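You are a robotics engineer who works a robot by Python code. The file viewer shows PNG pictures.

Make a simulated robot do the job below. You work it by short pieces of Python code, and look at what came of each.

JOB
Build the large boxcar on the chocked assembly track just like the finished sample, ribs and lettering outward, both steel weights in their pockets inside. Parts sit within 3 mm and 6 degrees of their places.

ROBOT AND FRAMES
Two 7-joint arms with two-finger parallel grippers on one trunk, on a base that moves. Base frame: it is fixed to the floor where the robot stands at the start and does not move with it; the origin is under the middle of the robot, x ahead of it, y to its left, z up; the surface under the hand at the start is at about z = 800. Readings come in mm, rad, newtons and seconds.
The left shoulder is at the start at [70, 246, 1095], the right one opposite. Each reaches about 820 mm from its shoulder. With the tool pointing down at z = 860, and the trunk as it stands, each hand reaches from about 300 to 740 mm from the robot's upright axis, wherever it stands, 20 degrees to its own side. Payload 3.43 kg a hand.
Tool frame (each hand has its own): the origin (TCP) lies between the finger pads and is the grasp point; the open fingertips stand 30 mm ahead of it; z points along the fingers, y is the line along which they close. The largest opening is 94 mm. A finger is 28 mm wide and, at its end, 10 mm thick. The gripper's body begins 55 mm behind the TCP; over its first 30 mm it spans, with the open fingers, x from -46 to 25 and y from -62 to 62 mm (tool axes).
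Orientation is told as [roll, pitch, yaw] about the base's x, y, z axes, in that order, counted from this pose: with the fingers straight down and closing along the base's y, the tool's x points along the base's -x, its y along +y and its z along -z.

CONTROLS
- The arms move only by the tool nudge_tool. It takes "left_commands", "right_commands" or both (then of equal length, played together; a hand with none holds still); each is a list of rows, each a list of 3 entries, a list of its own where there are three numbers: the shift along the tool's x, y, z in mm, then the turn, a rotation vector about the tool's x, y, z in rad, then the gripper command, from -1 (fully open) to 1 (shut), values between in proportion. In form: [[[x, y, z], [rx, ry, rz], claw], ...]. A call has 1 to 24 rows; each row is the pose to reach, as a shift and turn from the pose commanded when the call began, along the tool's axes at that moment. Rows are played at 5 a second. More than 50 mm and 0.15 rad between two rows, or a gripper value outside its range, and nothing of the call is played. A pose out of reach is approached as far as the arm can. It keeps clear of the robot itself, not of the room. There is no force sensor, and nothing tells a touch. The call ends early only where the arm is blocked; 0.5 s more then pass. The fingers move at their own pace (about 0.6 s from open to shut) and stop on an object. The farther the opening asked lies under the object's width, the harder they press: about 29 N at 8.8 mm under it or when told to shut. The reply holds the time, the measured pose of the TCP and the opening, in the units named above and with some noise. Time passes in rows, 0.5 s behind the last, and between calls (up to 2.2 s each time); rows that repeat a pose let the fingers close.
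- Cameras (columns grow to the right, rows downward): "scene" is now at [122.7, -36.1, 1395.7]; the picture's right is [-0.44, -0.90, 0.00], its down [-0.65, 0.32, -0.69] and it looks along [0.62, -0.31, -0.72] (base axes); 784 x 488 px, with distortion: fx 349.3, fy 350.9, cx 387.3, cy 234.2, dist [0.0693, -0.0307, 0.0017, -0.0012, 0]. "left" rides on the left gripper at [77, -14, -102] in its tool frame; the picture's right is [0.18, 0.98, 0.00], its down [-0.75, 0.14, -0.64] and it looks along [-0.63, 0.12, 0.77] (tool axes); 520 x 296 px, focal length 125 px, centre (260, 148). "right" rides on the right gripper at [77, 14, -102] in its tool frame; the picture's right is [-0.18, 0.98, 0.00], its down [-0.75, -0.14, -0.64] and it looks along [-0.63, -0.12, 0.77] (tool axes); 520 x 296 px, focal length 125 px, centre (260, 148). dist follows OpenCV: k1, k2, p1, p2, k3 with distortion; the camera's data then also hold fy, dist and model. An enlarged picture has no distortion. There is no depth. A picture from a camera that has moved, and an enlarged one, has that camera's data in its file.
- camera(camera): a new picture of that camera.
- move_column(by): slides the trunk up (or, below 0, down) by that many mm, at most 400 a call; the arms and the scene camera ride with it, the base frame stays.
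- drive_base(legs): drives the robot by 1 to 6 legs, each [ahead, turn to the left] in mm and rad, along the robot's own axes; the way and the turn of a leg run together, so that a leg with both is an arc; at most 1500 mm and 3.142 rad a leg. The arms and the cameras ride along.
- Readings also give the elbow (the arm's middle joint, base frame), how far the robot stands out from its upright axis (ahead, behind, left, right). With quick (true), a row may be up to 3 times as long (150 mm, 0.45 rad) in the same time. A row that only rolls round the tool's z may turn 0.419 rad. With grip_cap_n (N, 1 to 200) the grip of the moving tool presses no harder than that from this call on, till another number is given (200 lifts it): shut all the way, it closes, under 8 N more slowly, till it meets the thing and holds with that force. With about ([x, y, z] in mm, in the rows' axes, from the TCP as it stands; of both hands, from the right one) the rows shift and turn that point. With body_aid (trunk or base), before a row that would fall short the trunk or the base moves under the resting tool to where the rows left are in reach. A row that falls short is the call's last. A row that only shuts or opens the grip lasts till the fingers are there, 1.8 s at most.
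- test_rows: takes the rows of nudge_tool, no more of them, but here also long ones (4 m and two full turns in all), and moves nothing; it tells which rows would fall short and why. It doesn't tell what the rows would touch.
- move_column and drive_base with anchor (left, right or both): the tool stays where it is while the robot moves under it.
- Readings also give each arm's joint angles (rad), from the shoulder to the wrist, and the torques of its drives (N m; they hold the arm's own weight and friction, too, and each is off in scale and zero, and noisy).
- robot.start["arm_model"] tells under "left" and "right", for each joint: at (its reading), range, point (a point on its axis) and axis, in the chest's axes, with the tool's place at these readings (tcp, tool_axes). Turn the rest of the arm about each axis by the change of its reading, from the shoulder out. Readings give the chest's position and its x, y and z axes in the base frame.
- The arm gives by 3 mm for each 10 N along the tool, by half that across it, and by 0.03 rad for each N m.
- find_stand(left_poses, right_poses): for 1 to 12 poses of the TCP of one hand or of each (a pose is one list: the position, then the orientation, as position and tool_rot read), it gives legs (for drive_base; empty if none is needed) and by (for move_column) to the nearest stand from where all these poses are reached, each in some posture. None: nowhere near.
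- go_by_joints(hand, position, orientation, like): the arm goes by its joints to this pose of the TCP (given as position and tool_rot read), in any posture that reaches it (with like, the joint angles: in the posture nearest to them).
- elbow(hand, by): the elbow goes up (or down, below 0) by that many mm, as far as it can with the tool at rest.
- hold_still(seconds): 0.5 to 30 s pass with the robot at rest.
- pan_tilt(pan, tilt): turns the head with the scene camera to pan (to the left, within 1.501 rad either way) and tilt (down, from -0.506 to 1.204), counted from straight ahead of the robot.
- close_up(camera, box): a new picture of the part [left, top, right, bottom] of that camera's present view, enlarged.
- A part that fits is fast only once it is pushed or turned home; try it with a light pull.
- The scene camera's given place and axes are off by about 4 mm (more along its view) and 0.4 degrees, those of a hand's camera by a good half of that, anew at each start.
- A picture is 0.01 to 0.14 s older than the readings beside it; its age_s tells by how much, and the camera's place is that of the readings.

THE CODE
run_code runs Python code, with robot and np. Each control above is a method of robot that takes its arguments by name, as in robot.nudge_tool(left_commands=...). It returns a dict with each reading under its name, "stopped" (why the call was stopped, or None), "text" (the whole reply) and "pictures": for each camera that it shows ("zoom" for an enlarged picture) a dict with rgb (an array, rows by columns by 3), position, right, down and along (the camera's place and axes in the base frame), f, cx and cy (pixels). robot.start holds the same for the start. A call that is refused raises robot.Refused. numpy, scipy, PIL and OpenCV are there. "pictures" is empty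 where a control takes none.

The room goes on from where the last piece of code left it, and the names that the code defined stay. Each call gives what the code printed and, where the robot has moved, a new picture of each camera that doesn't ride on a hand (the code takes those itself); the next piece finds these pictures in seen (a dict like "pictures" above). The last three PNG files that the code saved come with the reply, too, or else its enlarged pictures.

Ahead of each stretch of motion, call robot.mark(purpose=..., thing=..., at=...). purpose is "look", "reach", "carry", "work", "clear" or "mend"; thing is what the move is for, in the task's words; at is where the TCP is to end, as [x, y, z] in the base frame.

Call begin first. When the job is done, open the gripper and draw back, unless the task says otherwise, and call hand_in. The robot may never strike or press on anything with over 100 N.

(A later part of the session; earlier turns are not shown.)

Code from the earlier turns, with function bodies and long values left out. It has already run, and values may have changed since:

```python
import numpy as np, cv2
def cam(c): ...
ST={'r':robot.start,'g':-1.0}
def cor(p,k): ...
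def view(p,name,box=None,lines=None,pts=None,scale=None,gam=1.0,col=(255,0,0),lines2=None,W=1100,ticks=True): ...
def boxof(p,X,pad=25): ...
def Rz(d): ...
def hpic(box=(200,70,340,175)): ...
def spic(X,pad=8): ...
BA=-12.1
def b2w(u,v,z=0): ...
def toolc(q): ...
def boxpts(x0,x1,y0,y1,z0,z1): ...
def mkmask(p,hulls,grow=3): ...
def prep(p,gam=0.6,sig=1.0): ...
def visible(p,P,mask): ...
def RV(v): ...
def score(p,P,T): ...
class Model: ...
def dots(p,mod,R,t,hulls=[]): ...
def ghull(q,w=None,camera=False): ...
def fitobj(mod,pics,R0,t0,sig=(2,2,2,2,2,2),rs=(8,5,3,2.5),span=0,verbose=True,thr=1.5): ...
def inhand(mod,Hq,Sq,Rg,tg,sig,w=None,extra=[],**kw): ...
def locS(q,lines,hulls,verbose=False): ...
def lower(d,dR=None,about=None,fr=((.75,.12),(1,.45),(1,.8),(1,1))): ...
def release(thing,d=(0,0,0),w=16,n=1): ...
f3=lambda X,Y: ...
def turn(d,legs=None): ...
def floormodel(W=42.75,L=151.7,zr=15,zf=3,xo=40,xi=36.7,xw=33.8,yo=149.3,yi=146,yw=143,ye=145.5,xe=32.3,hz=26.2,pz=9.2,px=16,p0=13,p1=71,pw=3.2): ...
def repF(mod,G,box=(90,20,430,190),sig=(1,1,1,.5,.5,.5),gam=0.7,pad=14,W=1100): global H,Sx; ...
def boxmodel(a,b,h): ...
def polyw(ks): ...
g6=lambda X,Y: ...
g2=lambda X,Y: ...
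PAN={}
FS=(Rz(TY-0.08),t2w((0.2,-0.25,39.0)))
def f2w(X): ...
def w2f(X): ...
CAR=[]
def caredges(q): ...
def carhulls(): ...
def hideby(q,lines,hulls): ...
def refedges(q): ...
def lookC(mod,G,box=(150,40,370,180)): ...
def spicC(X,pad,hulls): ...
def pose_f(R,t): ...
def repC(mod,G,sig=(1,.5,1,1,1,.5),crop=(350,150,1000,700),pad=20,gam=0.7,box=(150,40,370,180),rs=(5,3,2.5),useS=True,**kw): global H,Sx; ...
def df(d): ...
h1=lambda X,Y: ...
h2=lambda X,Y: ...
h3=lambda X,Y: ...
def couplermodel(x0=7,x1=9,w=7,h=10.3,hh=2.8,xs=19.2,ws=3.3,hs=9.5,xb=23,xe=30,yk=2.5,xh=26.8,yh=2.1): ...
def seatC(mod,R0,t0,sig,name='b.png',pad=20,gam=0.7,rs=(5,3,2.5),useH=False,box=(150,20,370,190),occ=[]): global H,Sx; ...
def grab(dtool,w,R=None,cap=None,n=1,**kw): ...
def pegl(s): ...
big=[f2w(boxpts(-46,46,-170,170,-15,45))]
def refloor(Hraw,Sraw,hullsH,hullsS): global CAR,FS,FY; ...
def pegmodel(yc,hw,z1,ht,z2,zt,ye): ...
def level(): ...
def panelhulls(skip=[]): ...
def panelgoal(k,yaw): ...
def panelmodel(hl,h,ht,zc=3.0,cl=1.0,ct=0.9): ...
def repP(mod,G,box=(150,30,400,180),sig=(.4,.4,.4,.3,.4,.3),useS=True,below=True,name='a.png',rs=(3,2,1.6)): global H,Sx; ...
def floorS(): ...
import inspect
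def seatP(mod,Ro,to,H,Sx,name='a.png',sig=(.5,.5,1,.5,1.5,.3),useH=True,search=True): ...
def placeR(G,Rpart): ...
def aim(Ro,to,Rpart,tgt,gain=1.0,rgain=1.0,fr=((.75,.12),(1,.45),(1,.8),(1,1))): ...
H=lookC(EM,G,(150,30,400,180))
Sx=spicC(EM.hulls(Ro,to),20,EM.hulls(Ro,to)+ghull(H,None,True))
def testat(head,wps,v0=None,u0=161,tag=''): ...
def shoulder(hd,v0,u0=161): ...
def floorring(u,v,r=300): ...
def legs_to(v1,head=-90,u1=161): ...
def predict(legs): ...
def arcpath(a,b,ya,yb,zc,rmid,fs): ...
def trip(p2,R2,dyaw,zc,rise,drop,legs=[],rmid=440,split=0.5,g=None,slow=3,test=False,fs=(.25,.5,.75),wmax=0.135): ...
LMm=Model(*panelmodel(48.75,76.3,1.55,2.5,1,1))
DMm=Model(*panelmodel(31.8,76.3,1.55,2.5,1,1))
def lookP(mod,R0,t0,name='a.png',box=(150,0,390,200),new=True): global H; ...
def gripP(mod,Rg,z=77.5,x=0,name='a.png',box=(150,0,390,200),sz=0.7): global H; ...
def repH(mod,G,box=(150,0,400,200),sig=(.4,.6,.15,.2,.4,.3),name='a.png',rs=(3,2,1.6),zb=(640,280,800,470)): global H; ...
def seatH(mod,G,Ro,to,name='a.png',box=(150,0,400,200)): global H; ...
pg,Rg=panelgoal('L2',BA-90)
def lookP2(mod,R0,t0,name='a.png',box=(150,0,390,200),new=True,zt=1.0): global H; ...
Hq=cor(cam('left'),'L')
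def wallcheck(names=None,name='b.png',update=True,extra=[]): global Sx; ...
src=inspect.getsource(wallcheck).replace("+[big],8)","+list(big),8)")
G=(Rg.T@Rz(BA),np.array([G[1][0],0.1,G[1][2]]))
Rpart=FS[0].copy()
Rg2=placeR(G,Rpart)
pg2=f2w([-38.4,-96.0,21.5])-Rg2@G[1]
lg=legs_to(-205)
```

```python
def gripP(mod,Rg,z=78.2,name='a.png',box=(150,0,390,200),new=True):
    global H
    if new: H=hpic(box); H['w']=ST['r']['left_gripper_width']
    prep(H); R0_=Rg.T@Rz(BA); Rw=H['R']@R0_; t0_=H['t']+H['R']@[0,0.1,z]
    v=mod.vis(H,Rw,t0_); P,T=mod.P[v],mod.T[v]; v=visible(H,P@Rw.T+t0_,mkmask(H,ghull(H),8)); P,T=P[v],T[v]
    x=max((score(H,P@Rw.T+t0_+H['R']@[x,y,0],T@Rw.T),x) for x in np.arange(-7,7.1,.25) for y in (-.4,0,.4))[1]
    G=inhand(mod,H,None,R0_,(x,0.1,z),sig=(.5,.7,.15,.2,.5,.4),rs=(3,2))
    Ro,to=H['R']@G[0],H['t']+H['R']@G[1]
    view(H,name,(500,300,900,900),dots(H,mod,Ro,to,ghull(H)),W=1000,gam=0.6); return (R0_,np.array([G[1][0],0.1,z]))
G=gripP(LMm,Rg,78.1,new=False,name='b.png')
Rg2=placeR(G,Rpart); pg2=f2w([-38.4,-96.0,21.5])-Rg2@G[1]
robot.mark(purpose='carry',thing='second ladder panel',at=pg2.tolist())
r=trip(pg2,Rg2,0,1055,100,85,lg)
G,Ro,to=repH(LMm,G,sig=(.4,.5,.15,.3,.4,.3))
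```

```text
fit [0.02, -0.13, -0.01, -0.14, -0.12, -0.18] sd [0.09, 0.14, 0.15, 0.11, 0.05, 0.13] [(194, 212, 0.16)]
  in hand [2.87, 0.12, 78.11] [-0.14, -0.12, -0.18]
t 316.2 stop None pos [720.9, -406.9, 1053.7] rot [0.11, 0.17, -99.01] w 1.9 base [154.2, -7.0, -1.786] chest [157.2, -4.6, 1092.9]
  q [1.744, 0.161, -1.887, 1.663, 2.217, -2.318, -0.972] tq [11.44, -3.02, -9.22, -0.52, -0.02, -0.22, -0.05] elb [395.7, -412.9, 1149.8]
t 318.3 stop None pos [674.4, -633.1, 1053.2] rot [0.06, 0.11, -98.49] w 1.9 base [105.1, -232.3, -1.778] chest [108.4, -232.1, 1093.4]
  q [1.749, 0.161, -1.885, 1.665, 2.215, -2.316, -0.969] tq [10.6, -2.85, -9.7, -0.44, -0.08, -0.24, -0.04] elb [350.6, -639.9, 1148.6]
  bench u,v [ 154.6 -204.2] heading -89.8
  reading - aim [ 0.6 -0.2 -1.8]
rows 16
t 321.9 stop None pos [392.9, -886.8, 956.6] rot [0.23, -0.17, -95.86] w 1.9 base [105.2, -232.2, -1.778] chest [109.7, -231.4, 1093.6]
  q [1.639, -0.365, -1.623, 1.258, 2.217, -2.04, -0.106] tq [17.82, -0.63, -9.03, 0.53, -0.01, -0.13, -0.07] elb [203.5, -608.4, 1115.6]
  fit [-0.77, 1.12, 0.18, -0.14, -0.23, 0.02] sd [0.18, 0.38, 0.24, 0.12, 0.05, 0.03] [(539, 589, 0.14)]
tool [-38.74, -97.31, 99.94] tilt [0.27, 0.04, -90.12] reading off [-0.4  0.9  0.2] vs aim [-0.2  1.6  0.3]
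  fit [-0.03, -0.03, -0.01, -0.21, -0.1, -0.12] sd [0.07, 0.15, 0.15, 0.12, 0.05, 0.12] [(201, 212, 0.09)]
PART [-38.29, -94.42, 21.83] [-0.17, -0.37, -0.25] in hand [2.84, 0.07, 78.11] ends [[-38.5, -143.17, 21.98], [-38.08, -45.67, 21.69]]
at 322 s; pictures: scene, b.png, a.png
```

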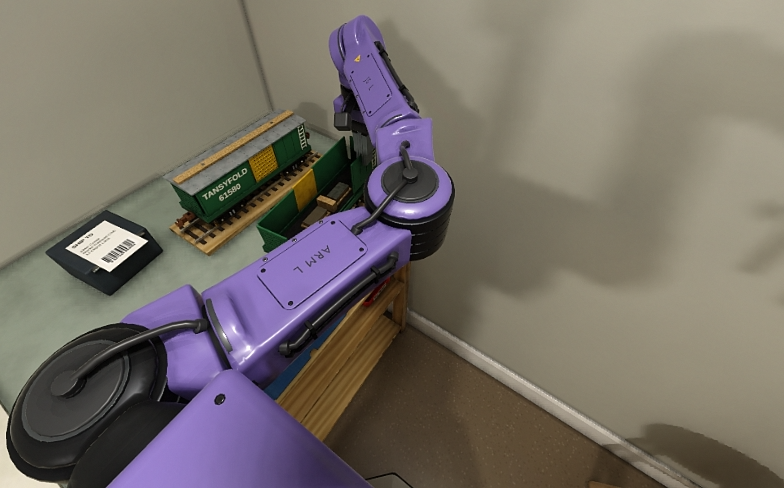

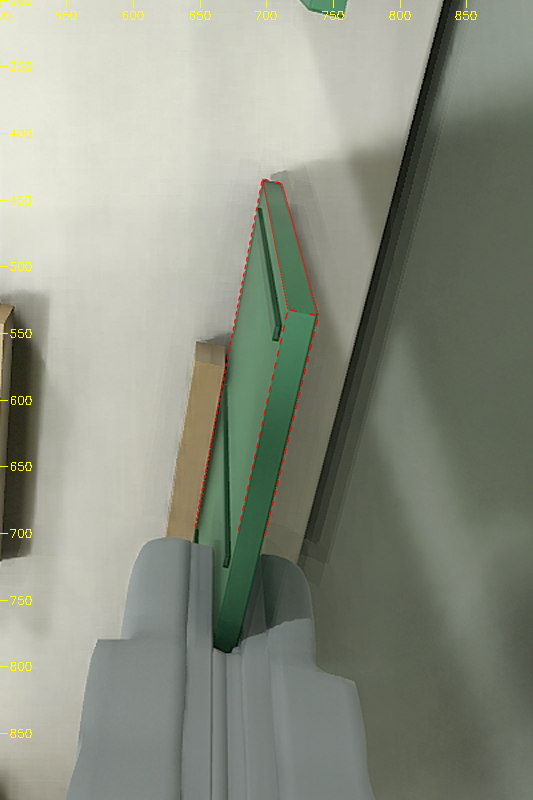

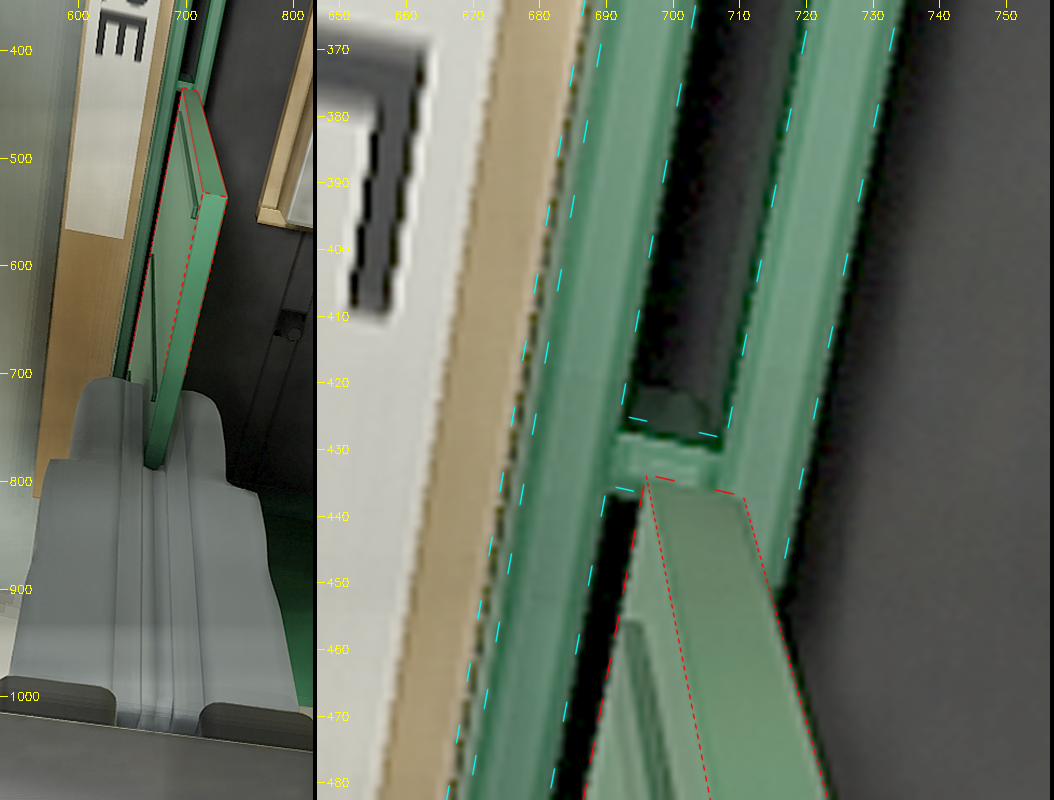

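```python
r=aim(Ro,to,Rpart,[-38.4,-96.9,16.4],0.8,0.7)
G,Ro,to=repH(LMm,G)
```

```text
t 323.0 stop None pos [392.4, -889.2, 951.8] rot [0.17, 0.0, -95.23] w 1.9 base [105.2, -232.2, -1.778] chest [109.6, -231.4, 1093.6]
  q [1.632, -0.358, -1.616, 1.243, 2.211, -2.025, -0.096] tq [17.75, -0.64, -9.08, 0.78, 0.06, -0.14, -0.12] elb [202.5, -610.9, 1113.1]
  fit [-0.18, 0.59, -0.17, -0.2, -0.3, 0.1] sd [0.17, 0.35, 0.22, 0.11, 0.04, 0.03] [(555, 579, 0.15)]
tool [-39.02, -100.33, 94.4] tilt [0.28, 0.03, -89.64] reading off [ 0.3  0.2 -0.2] vs aim [-0.8  0.7  0.2]
  fit [0.06, -0.09, -0.01, -0.05, -0.06, -0.04] sd [0.07, 0.14, 0.15, 0.11, 0.05, 0.12] [(197, 212, 0.13)]
PART [-38.53, -97.54, 16.28] [-0.22, -0.43, 0.2] in hand [2.74, 0.13, 78.12] ends [[-38.35, -146.29, 16.47], [-38.7, -48.79, 16.09]]
at 323 s; pictures: scene, a.png
```

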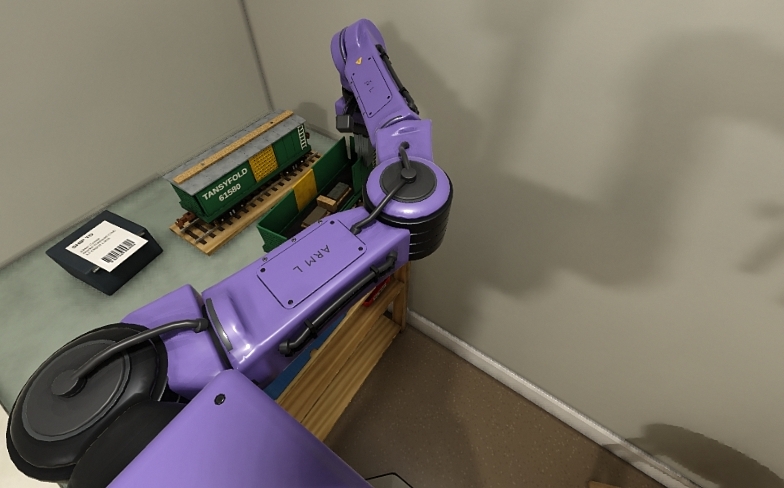

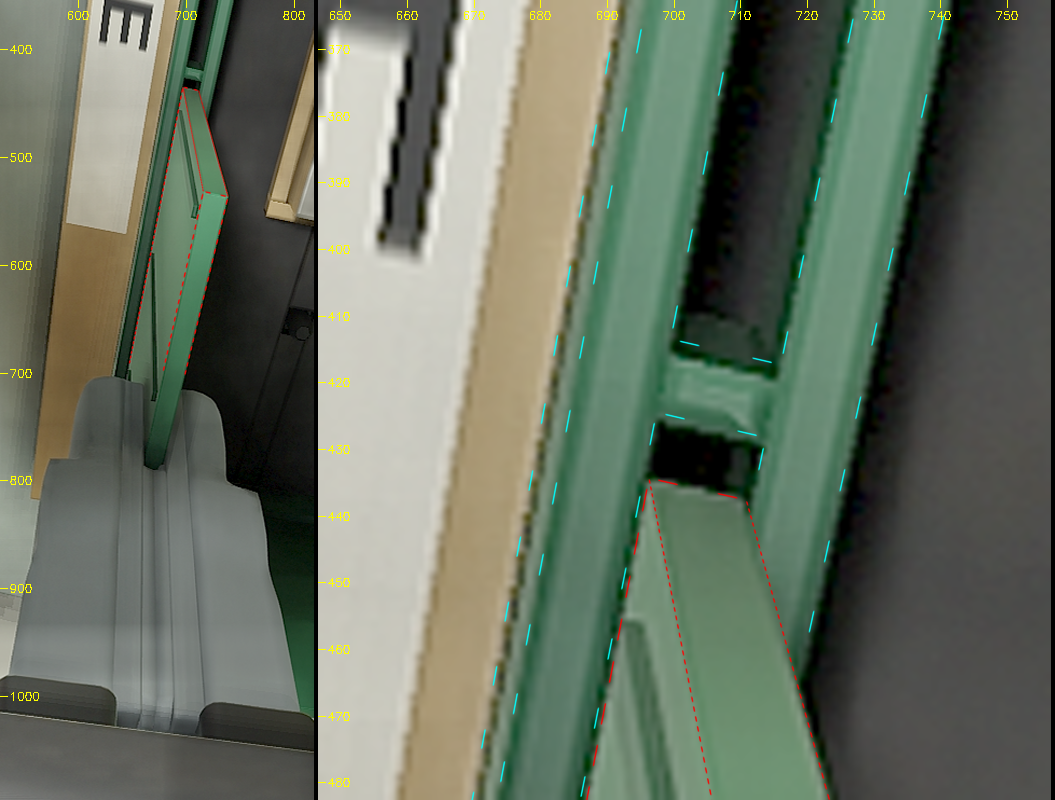

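```python
r=aim(Ro,to,Rpart,[-38.4,-96.95,11.0],0.9,0.0,fr=((1,.12),(1,.45),(1,.8),(1,1)))
G,Ro,to=repH(LMm,G,sig=(.1,.2,.1,.1,.1,.1))
```

```text
t 324.8 stop None pos [392.5, -888.5, 945.5] rot [-0.17, -0.23, -95.23] w 1.9 base [105.2, -232.2, -1.778] chest [109.8, -231.4, 1093.6]
  q [1.627, -0.36, -1.609, 1.25, 2.213, -2.014, -0.108] tq [17.83, -1.46, -8.9, 0.4, 0.21, -0.05, 0.01] elb [205.4, -610.6, 1113.1]
  fit [0.16, 0.77, 0.41, -0.14, -0.24, 0.1] sd [0.16, 0.34, 0.23, 0.11, 0.04, 0.03] [(543, 568, 0.15)]
tool [-38.47, -99.77, 89.64] tilt [-0.09, -0.17, -89.68] reading off [0.6 0.5 0.4] vs aim [-0.4  0.7  0.8]
  fit [0.02, 0.02, -0.0, -0.01, -0.0, -0.02] sd [0.08, 0.12, 0.1, 0.08, 0.05, 0.08] [(148, 161, 0.12)]
PART [-38.47, -97.23, 11.51] [-0.43, -0.07, 0.15] in hand [2.76, 0.15, 78.12] ends [[-38.34, -145.98, 11.87], [-38.59, -48.48, 11.15]]
at 325 s; pictures: scene, a.png
```

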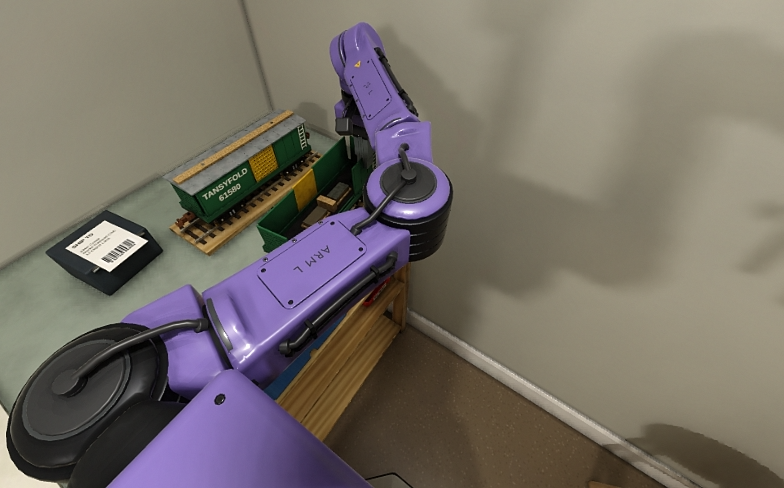

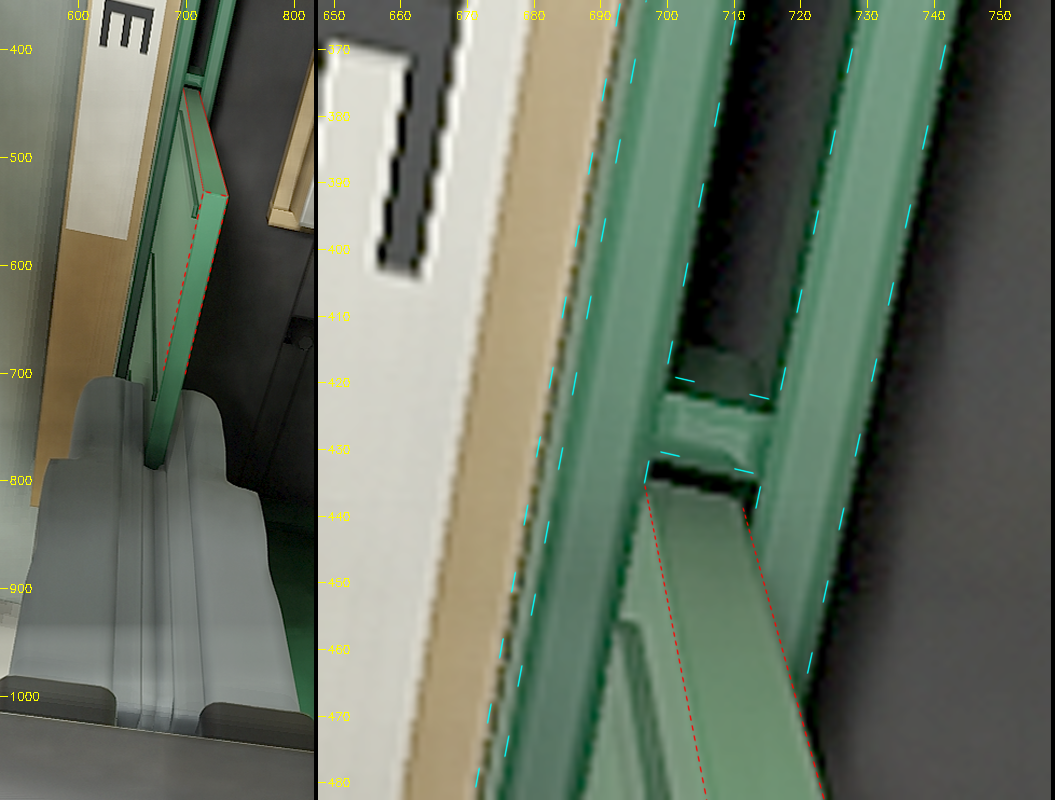

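```python
robot.mark(purpose='work',thing='second ladder panel',at=(ST['cp']+[0,0,-8.6]).tolist())
r=lower(df([0.1,0.15,-8.7]),fr=((1,.3),(1,.65),(1,.9),(1,1)))
G,Ro,to=repH(LMm,G,sig=(.1,.2,.1,.1,.1,.1))
```

```text
t 326.0 stop None pos [392.0, -888.2, 937.8] rot [-0.17, -0.23, -95.23] w 1.9 base [105.2, -232.2, -1.778] chest [109.7, -231.3, 1093.6]
  q [1.614, -0.36, -1.604, 1.251, 2.211, -1.995, -0.119] tq [17.96, -0.67, -8.58, 0.48, 0.13, -0.2, 0.01] elb [203.9, -612.1, 1107.6]
  fit [-0.47, 1.41, 0.42, -0.22, -0.06, 0.13] sd [0.15, 0.32, 0.21, 0.11, 0.04, 0.03] [(532, 554, 0.18)]
tool [-38.29, -100.04, 81.73] tilt [-0.21, -0.09, -89.67] reading off [-0.4  1.   0.4] vs aim [-0.3  0.3  1.6]
  fit [0.01, 0.0, -0.0, 0.0, -0.02, -0.01] sd [0.08, 0.12, 0.1, 0.08, 0.06, 0.08] [(135, 147, 0.12)]
PART [-38.44, -97.39, 3.6] [-0.34, 0.04, 0.15] in hand [2.77, 0.16, 78.13] ends [[-38.31, -146.14, 3.89], [-38.56, -48.64, 3.31]]
at 326 s; pictures: scene, a.png
```

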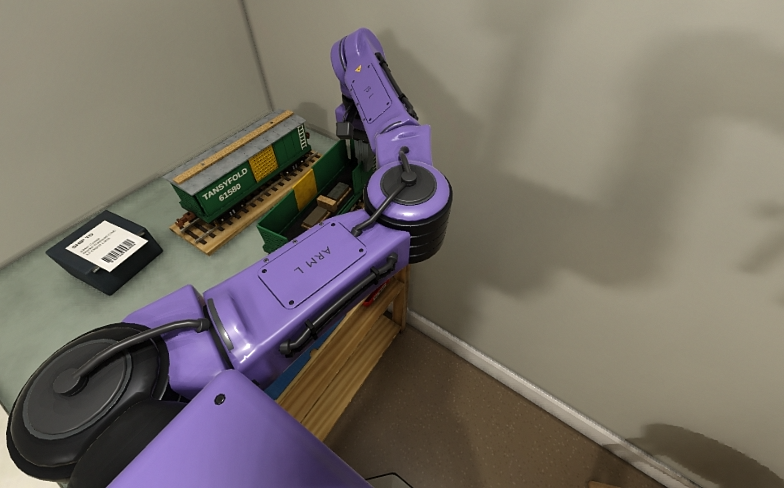

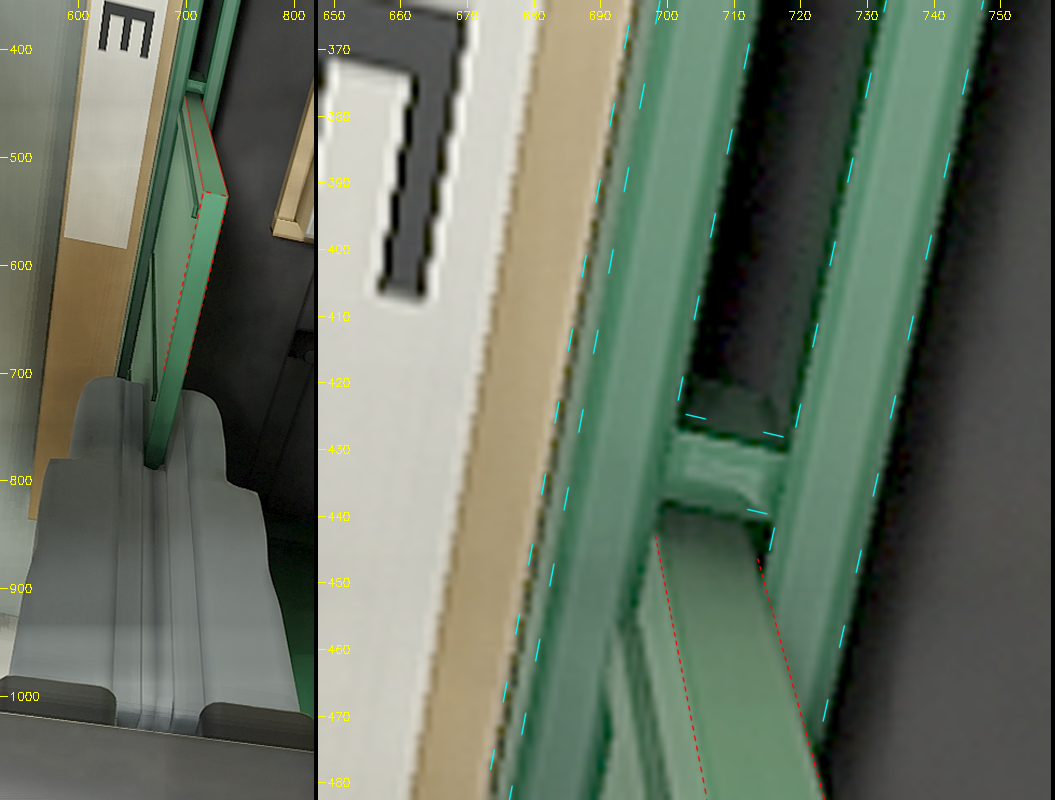

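```python
r=release('second ladder panel',w=20)
RNL,tNL=seatH(LMm,G,Ro,to)
pg,Rg=panelgoal('D2',BA-90); lg=legs_to(-100)
trip(pg,Rg,0,1005,55,62,lg,test=True)
```

```text
t 327.0 stop None pos [392.0, -888.4, 937.6] rot [-0.17, -0.23, -95.23] w 19.6 base [105.2, -232.2, -1.778] chest [109.7, -231.4, 1093.6]
  q [1.614, -0.358, -1.604, 1.25, 2.211, -1.995, -0.119] tq [17.95, -1.47, -9.16, 1.18, 0.07, -0.2, -0.08] elb [203.9, -612.1, 1107.6]
  fit [-0.48, 1.35, 0.47, -0.22, -0.06, 0.12] sd [0.15, 0.33, 0.22, 0.11, 0.04, 0.03] [(542, 560, 0.19)]
tool [-38.26, -100.17, 81.57] tilt [-0.21, -0.07, -89.66] reading off [-0.4  1.   0.5] vs aim [-0.2  0.2  1.4]
  fit [0.09, -0.08, 0.0, 0.12, -0.09, -0.18] sd [0.14, 0.24, 0.29, 0.16, 0.11, 0.06] [(239, 274, 0.18)]
SEAT [-38.38, -97.47, 3.61] [-0.22, 0.2, -0.04] top [-38.12, -97.17, 79.61]
way [[570.0, -787.0, 991.0], [700.0, -618.0, 1005.0], [795.0, -470.0, 1005.0], [794.0, -369.0, 1005.0], [876.0, -205.0, 1005.0]] -> [952.  12. 890.] legs [[-103.26, -0.0]]
every row is in reach
at 327 s; pictures: scene, a.png
```

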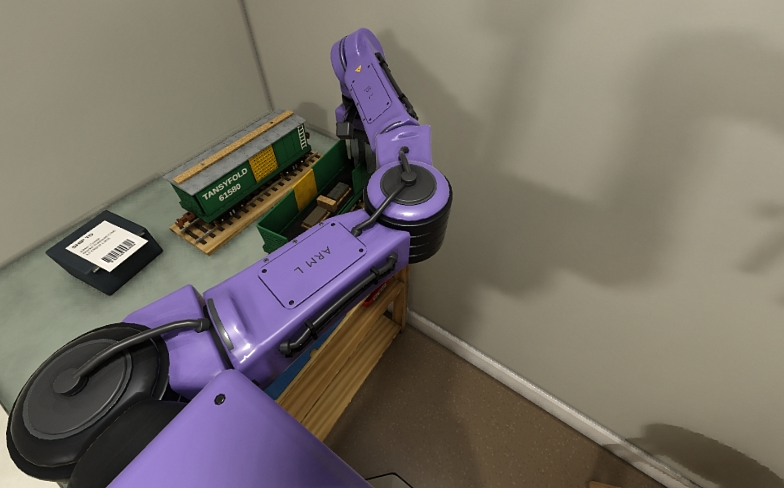

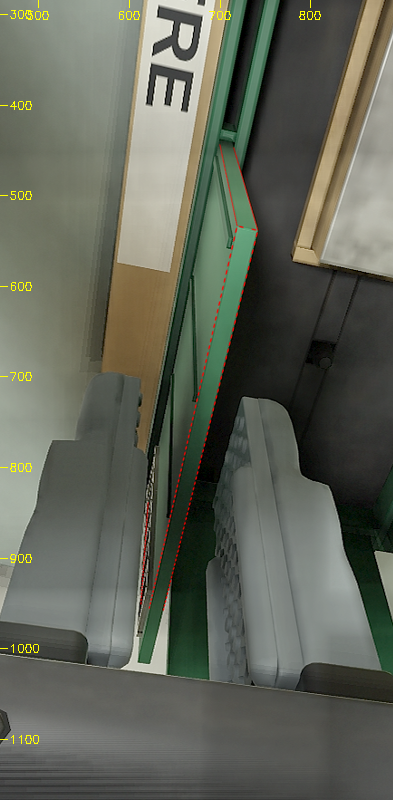

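```python
CAR.append((LMm,RNL,tNL))
robot.mark(purpose='reach',thing='second door panel',at=pg.tolist())
r=trip(pg,Rg,0,1005,55,62,lg)
Rl,tl,gl=lookP2(DMm,*PAN['D2'][:2])
```

```text
t 330.3 stop None pos [677.2, -624.7, 1005.6] rot [0.06, -0.23, -98.55] w 19.6 base [105.2, -232.2, -1.778] chest [108.5, -231.9, 1092.1]
  q [1.642, 0.162, -1.82, 1.735, 2.269, -2.246, -1.052] tq [10.33, -1.95, -9.82, 0.74, -0.05, -0.14, -0.11] elb [353.3, -639.0, 1118.4]
t 332.1 stop None pos [698.2, -527.2, 1005.5] rot [0.23, -0.06, -98.55] w 19.6 base [127.7, -132.6, -1.784] chest [129.2, -132.0, 1092.1]
  q [1.641, 0.161, -1.82, 1.737, 2.269, -2.244, -1.052] tq [10.75, -1.52, -9.66, 0.3, -0.06, -0.22, -0.06] elb [373.5, -542.0, 1116.9]
  bench u,v [ 154. -102.] heading -89.89
  reading - aim [-0.9  0.   0.5]
rows 16
t 335.6 stop None pos [933.6, -187.8, 889.7] rot [0.0, -0.11, -102.27] w 19.6 base [127.7, -132.6, -1.784] chest [130.2, -131.9, 1090.1]
  q [1.593, 1.37, -1.552, 0.97, 2.14, -1.869, -1.751] tq [-4.61, -1.06, -7.99, 0.65, -0.04, -0.14, -0.05] elb [636.1, -342.6, 1089.8]
search [ 1.9  0.7 -0.5]
  fit [-0.06, 0.17, 0.11, 0.01, 0.03, -0.12] sd [0.06, 0.18, 0.29, 0.09, 0.05, 0.07] [(253, 338, 0.6)]
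foot in tool [1.43, 1.93, 78.89] top [1.45, -1.49, 2.97] yaw off -0.08
at 336 s; pictures: scene, a.png
```

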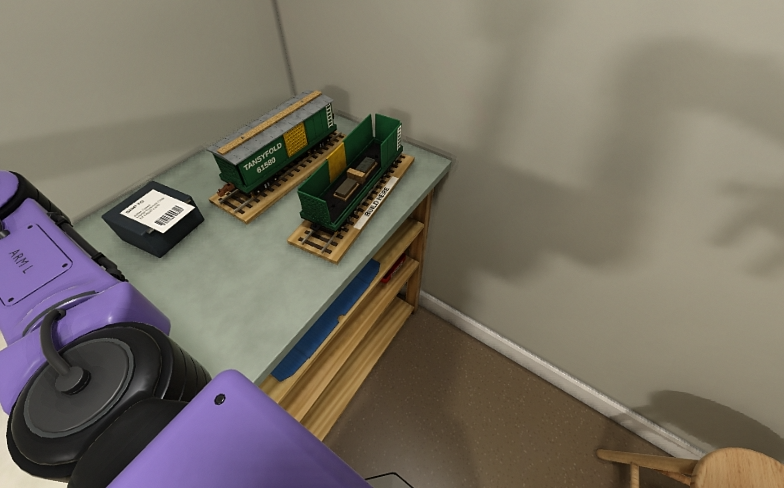

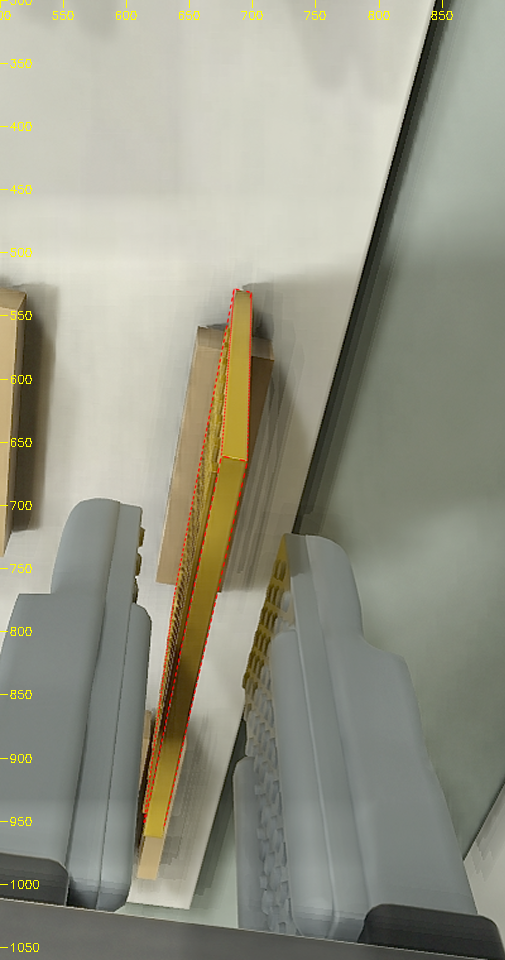

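```python
r=grab((0.5,1.6,0),14,R=Rg)
G=gripP(DMm,Rg,78.6)
Rpart=FS[0].copy(); Rg2=placeR(G,Rpart); pg2=f2w([-38.4,-11.0,21.5])-Rg2@G[1]
trip(pg2,Rg2,0,1055,55,85,[],test=True)
```

```text
t 336.4 stop None pos [934.4, -187.2, 889.7] rot [0.11, -0.11, -102.27] w 2.0 base [127.7, -132.6, -1.784] chest [130.3, -131.8, 1090.1]
  q [1.593, 1.379, -1.552, 0.958, 2.14, -1.866, -1.745] tq [-4.42, -1.77, -7.72, 1.21, -0.16, -0.34, -0.13] elb [632.5, -337.3, 1084.2]
  fit [0.21, -0.09, -0.02, -0.04, -0.21, 0.02] sd [0.09, 0.21, 0.15, 0.15, 0.08, 0.21] [(152, 164, 0.37)]
  in hand [0.41, 0.31, 78.62] [-0.04, -0.21, 0.02]
way [[953.0, 12.0, 945.0], [875.0, -208.0, 1055.0], [792.0, -374.0, 1055.0], [694.0, -525.0, 1055.0]] -> [ 560. -698.  956.] legs []
every row is in reach
at 336 s; pictures: scene, a.png
```

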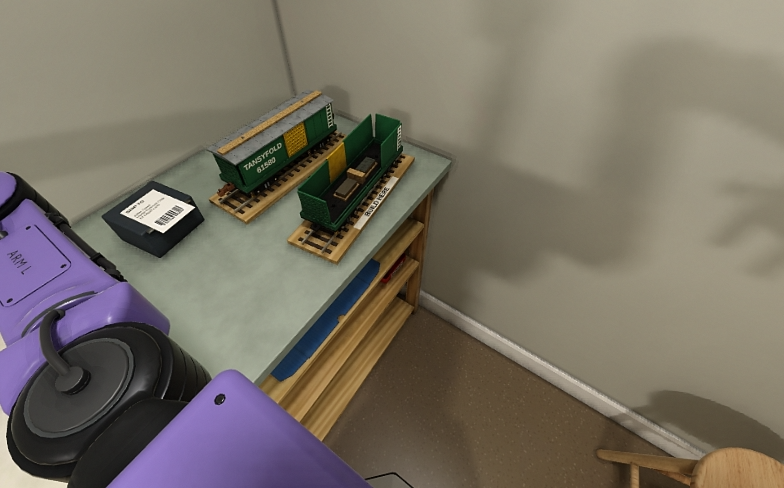

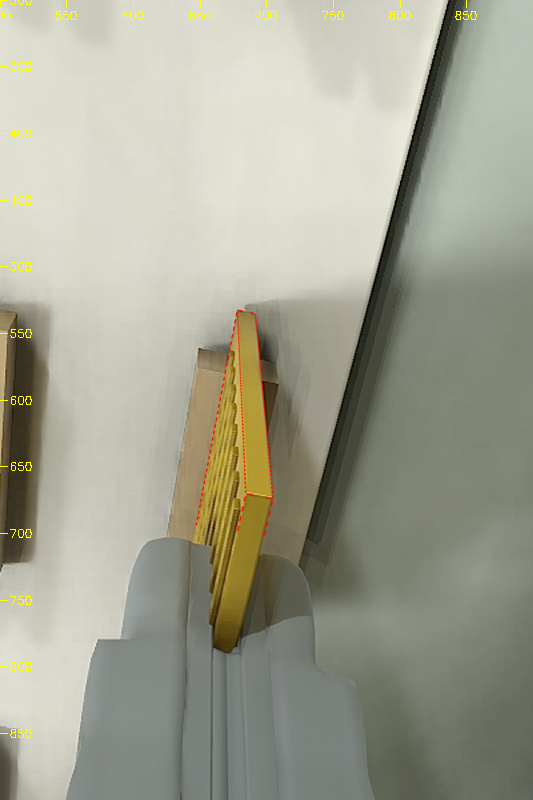

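```python
robot.mark(purpose='carry',thing='second door panel',at=pg2.tolist())
r=trip(pg2,Rg2,0,1055,55,85,[])
G,Ro,to=repH(DMm,G,sig=(.4,.5,.15,.3,.4,.3))
```

```text
rows 28
t 339.8 stop None pos [671.8, -555.2, 1053.8] rot [-0.11, -0.17, -98.49] w 2.0 base [127.7, -132.6, -1.784] chest [130.2, -131.7, 1090.1]
  q [1.752, 0.091, -1.878, 1.667, 2.218, -2.328, -0.894] tq [11.91, -2.34, -9.15, -0.66, -0.07, -0.2, -0.06] elb [351.4, -534.4, 1148.6]
t 343.0 stop None pos [401.5, -798.3, 955.9] rot [0.11, 0.17, -95.68] w 2.0 base [127.7, -132.6, -1.784] chest [129.6, -132.1, 1091.4]
  q [1.651, -0.347, -1.611, 1.182, 2.208, -2.042, -0.044] tq [17.95, -0.74, -8.86, 0.54, 0.01, -0.16, -0.08] elb [226.8, -511.9, 1117.0]
  fit [1.13, 1.98, -0.91, -0.18, -0.07, 0.08] sd [0.16, 0.41, 0.21, 0.12, 0.04, 0.03] [(592, 626, 0.18)]
tool [-38.62, -9.65, 100.51] tilt [0.01, -0.06, -90.05] reading off [ 1.3  1.7 -0.9] vs aim [-0.1  1.8  0.4]
  fit [-0.1, 0.14, -0.0, 0.04, -0.04, -0.2] sd [0.08, 0.19, 0.15, 0.15, 0.07, 0.19] [(160, 164, 0.1)]
PART [-38.6, -9.18, 21.9] [-0.02, -0.05, -0.25] in hand [0.55, -0.0, 78.6] ends [[-38.74, -40.98, 21.92], [-38.47, 22.62, 21.89]]
at 343 s; pictures: scene, a.png
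```

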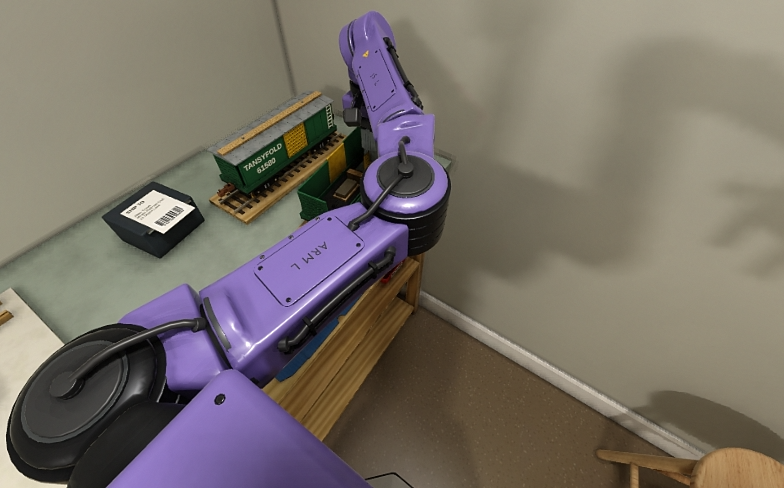

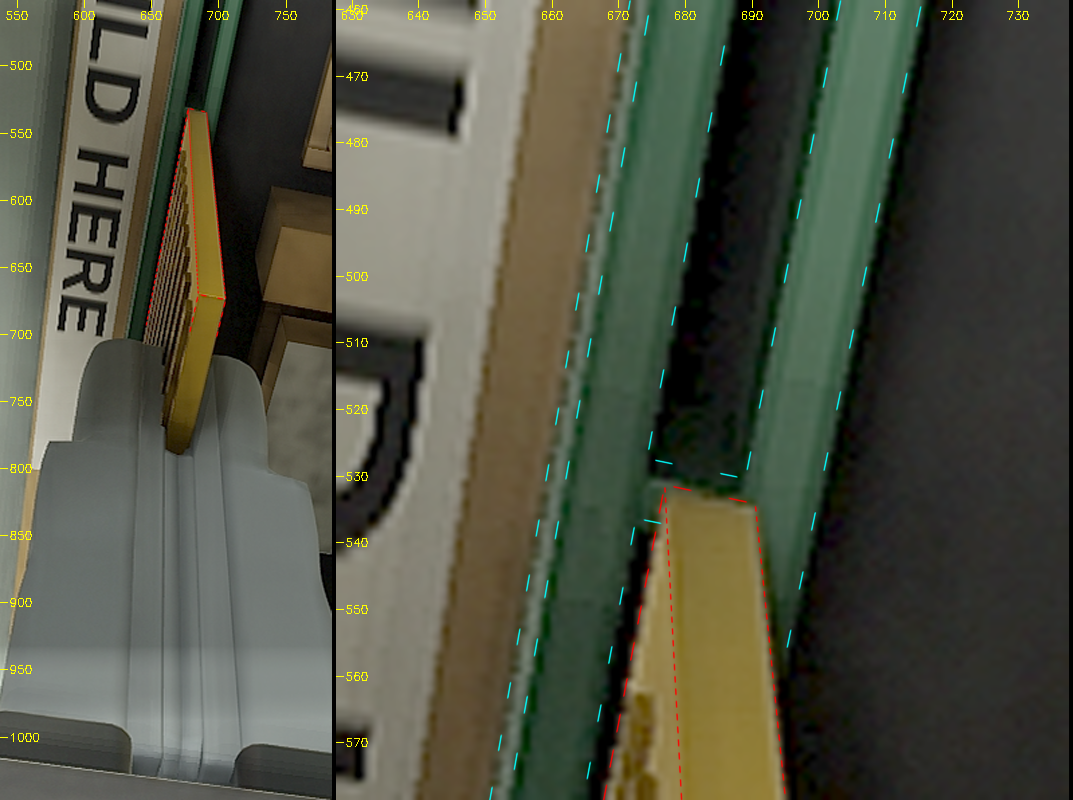

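```python
r=aim(Ro,to,Rpart,[-38.4,-13.6,16.5],0.82,0.4)
G,Ro,to=repH(DMm,G)
```

```text
t 344.2 stop None pos [401.7, -802.7, 950.7] rot [0.11, 0.17, -95.68] w 2.0 base [127.7, -132.6, -1.784] chest [129.7, -132.1, 1091.4]
  q [1.644, -0.333, -1.604, 1.157, 2.206, -2.026, -0.042] tq [18.08, -0.7, -8.84, 1.14, 0.05, -0.17, -0.12] elb [234.4, -514.3, 1111.7]
  fit [0.05, 2.02, 0.2, -0.12, -0.03, 0.09] sd [0.16, 0.58, 0.23, 0.18, 0.04, 0.03] [(576, 617, 0.16)]
tool [-37.75, -14.08, 94.14] tilt [0.01, 0.19, -90.06] reading off [0.1 1.8 0.2] vs aim [ 0.5  1.  -0.6]
  fit [-0.05, -0.02, -0.0, -0.01, -0.01, -0.12] sd [0.08, 0.19, 0.15, 0.13, 0.07, 0.18] [(160, 164, 0.08)]
PART [-37.79, -13.28, 15.54] [0.23, -0.06, -0.38] in hand [0.53, -0.05, 78.61] ends [[-38.01, -45.08, 15.41], [-37.58, 18.52, 15.66]]
at 344 s; pictures: scene, a.png
```

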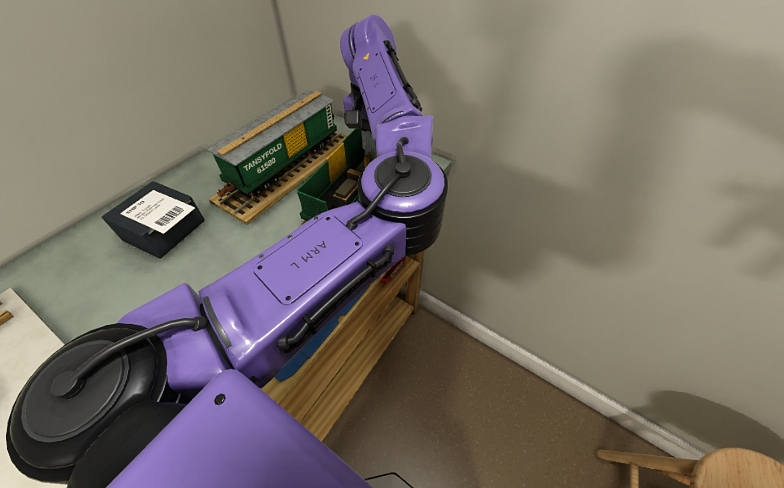

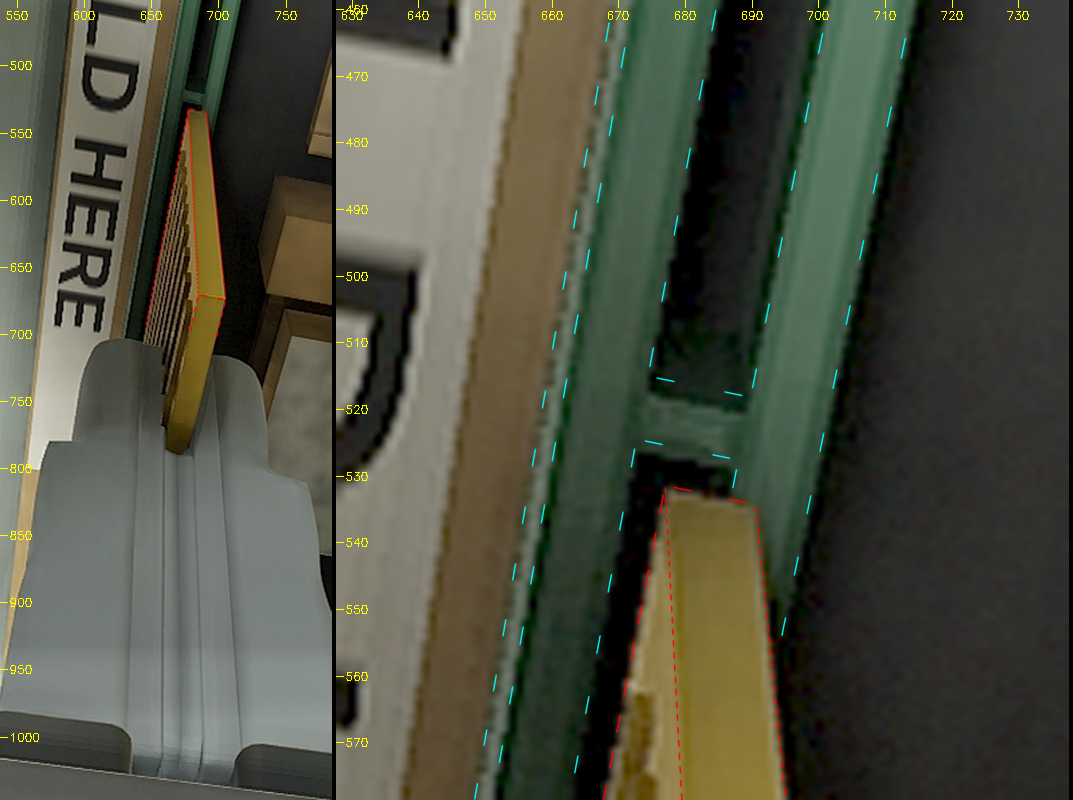

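```python
r=aim(Ro,to,Rpart@RV([0.23,0,0]),[-38.4,-13.55,11.0],0.9,0.5,fr=((1,.08),(1,.4),(1,.8),(1,1)))
G,Ro,to=repH(DMm,G,sig=(.1,.2,.1,.1,.1,.1))
```

```text
t 345.2 stop None pos [401.6, -802.7, 945.8] rot [0.0, 0.11, -95.23] w 2.0 base [127.7, -132.6, -1.784] chest [129.7, -132.1, 1091.4]
  q [1.639, -0.335, -1.6, 1.159, 2.201, -2.016, -0.037] tq [18.18, -1.51, -8.69, 1.12, 0.11, -0.14, -0.12] elb [230.9, -514.1, 1112.3]
  fit [0.14, 1.11, -0.54, -0.39, -0.0, 0.08] sd [0.15, 0.37, 0.2, 0.11, 0.04, 0.03] [(593, 618, 0.18)]
tool [-38.54, -13.93, 90.28] tilt [0.01, -0.05, -89.57] reading off [ 0.1  0.4 -0.5] vs aim [0.3 1.4 0.1]
  fit [0.01, 0.01, -0.0, -0.0, -0.01, -0.01] sd [0.07, 0.14, 0.1, 0.08, 0.06, 0.09] [(125, 128, 0.09)]
PART [-38.57, -13.47, 11.67] [-0.02, -0.07, 0.11] in hand [0.54, -0.04, 78.61] ends [[-38.51, -45.27, 11.68], [-38.63, 18.33, 11.66]]
at 345 s; pictures: scene, a.png
```

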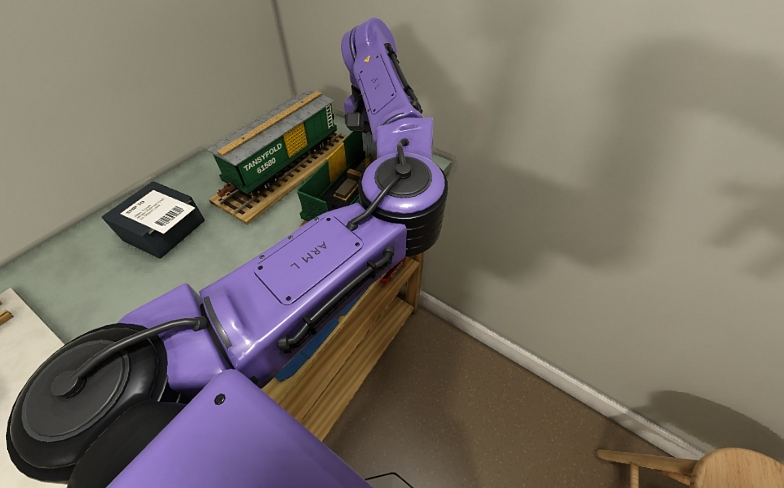

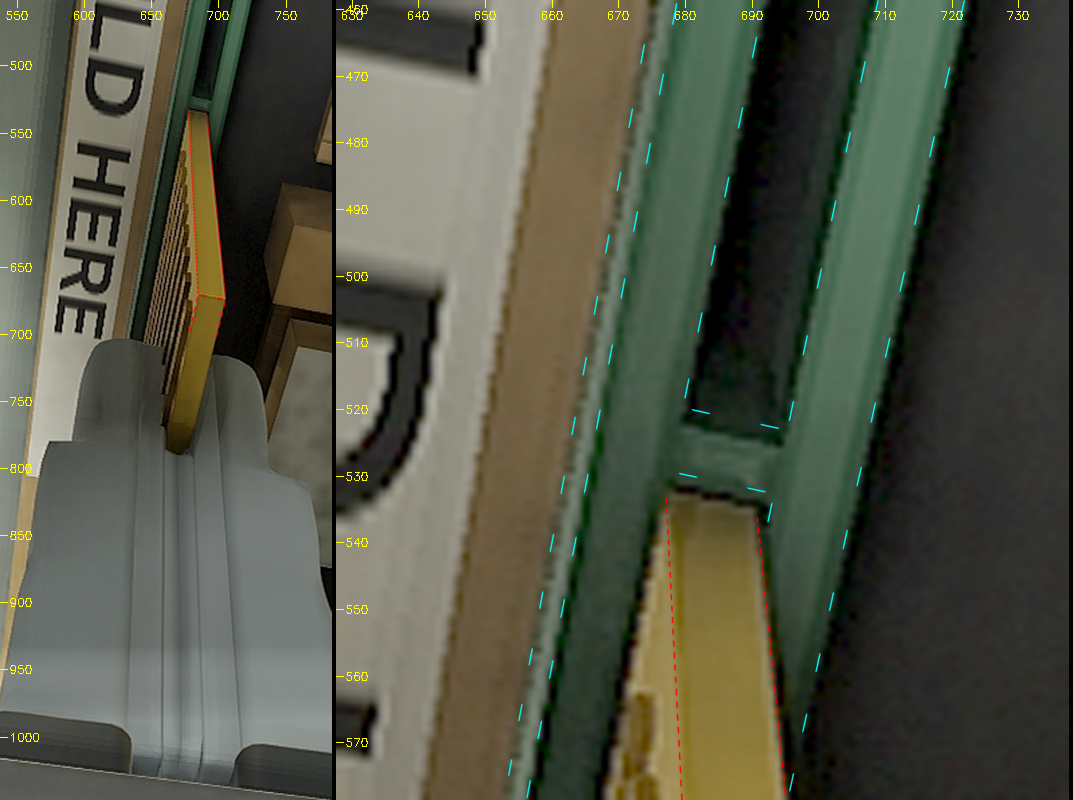

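```python
robot.mark(purpose='work',thing='second door panel',at=(ST['cp']+[0,0,-8.7]).tolist())
r=lower(df([0.1,-0.1,-8.7]),fr=((1,.3),(1,.65),(1,.9),(1,1)))
G,Ro,to=repH(DMm,G,sig=(.1,.2,.1,.1,.1,.1))
```

```text
t 346.3 stop None pos [400.2, -802.4, 938.1] rot [0.06, 0.06, -95.23] w 2.0 base [127.7, -132.6, -1.784] chest [129.7, -132.0, 1091.4]
  q [1.625, -0.342, -1.599, 1.169, 2.199, -1.995, -0.051] tq [17.87, -0.81, -8.24, 0.57, 0.08, -0.21, -0.02] elb [228.6, -516.0, 1107.6]
  fit [0.31, 0.2, -0.74, 0.03, -0.02, 0.1] sd [0.19, 0.6, 0.27, 0.2, 0.06, 0.03] [(512, 596, 0.18)]
tool [-38.72, -13.75, 82.15] tilt [0.11, 0.18, -89.57] reading off [ 0.3  0.2 -0.7] vs aim [-0.   1.6  0.7]
  fit [0.02, 0.02, -0.0, 0.0, -0.02, -0.01] sd [0.07, 0.14, 0.1, 0.08, 0.06, 0.09] [(111, 114, 0.1)]
PART [-38.61, -12.95, 3.55] [0.22, -0.18, 0.09] in hand [0.56, -0.02, 78.61] ends [[-38.55, -44.75, 3.43], [-38.66, 18.85, 3.67]]
at 346 s; pictures: scene, a.png
```

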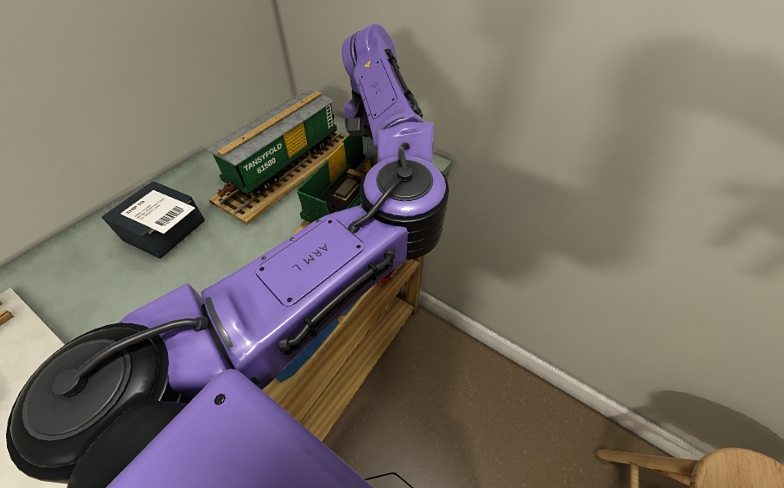

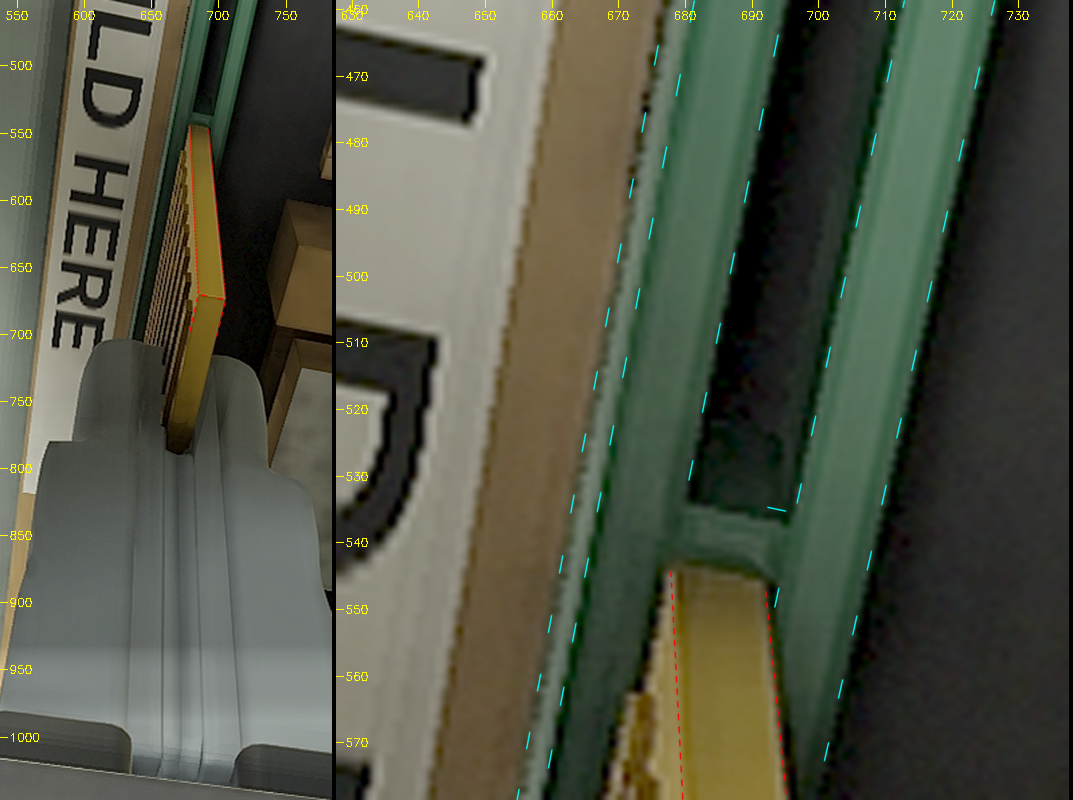

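```python
r=release('second door panel',w=20)
RND,tND=seatH(DMm,G,Ro,to)
PAN['T2'][0]=PAN['L2'][0].copy(); PAN['T2'][1]=b2w(951.5,249.4,811.8)
pg,Rg=panelgoal('T2',BA-90); lg=legs_to(125)
trip(pg,Rg,0,1005,55,62,lg,test=True)
```

```text
t 346.9 stop None pos [400.1, -802.7, 937.7] rot [0.0, 0.06, -95.23] w 19.9 base [127.7, -132.6, -1.784] chest [129.6, -132.1, 1091.4]
  q [1.625, -0.34, -1.597, 1.168, 2.199, -1.995, -0.051] tq [18.53, -0.92, -8.73, 0.67, 0.0, -0.29, -0.04] elb [228.6, -516.0, 1107.6]
  fit [0.4, 1.16, -0.91, 0.13, -0.02, 0.09] sd [0.19, 0.65, 0.29, 0.21, 0.06, 0.03] [(483, 593, 0.18)]
tool [-38.75, -12.88, 81.75] tilt [0.08, 0.3, -89.58] reading off [ 0.4  1.4 -0.9] vs aim [-0.   2.5  0.3]
  fit [-0.0, 0.03, 0.05, -0.01, 0.04, 0.07] sd [0.13, 0.36, 0.29, 0.18, 0.1, 0.08] [(171, 252, 0.54)]
SEAT [-38.43, -12.91, 3.6] [0.21, -1.39, 0.16] top [-40.28, -13.2, 79.58]
way [[560.0, -702.0, 992.0], [696.0, -525.0, 1005.0], [793.0, -370.0, 1005.0], [792.0, -145.0, 1005.0], [875.0, 24.0, 1005.0]] -> [951. 249. 890.] legs [[-227.0, -0.0]]
every row is in reach
at 347 s; pictures: scene, a.png
```

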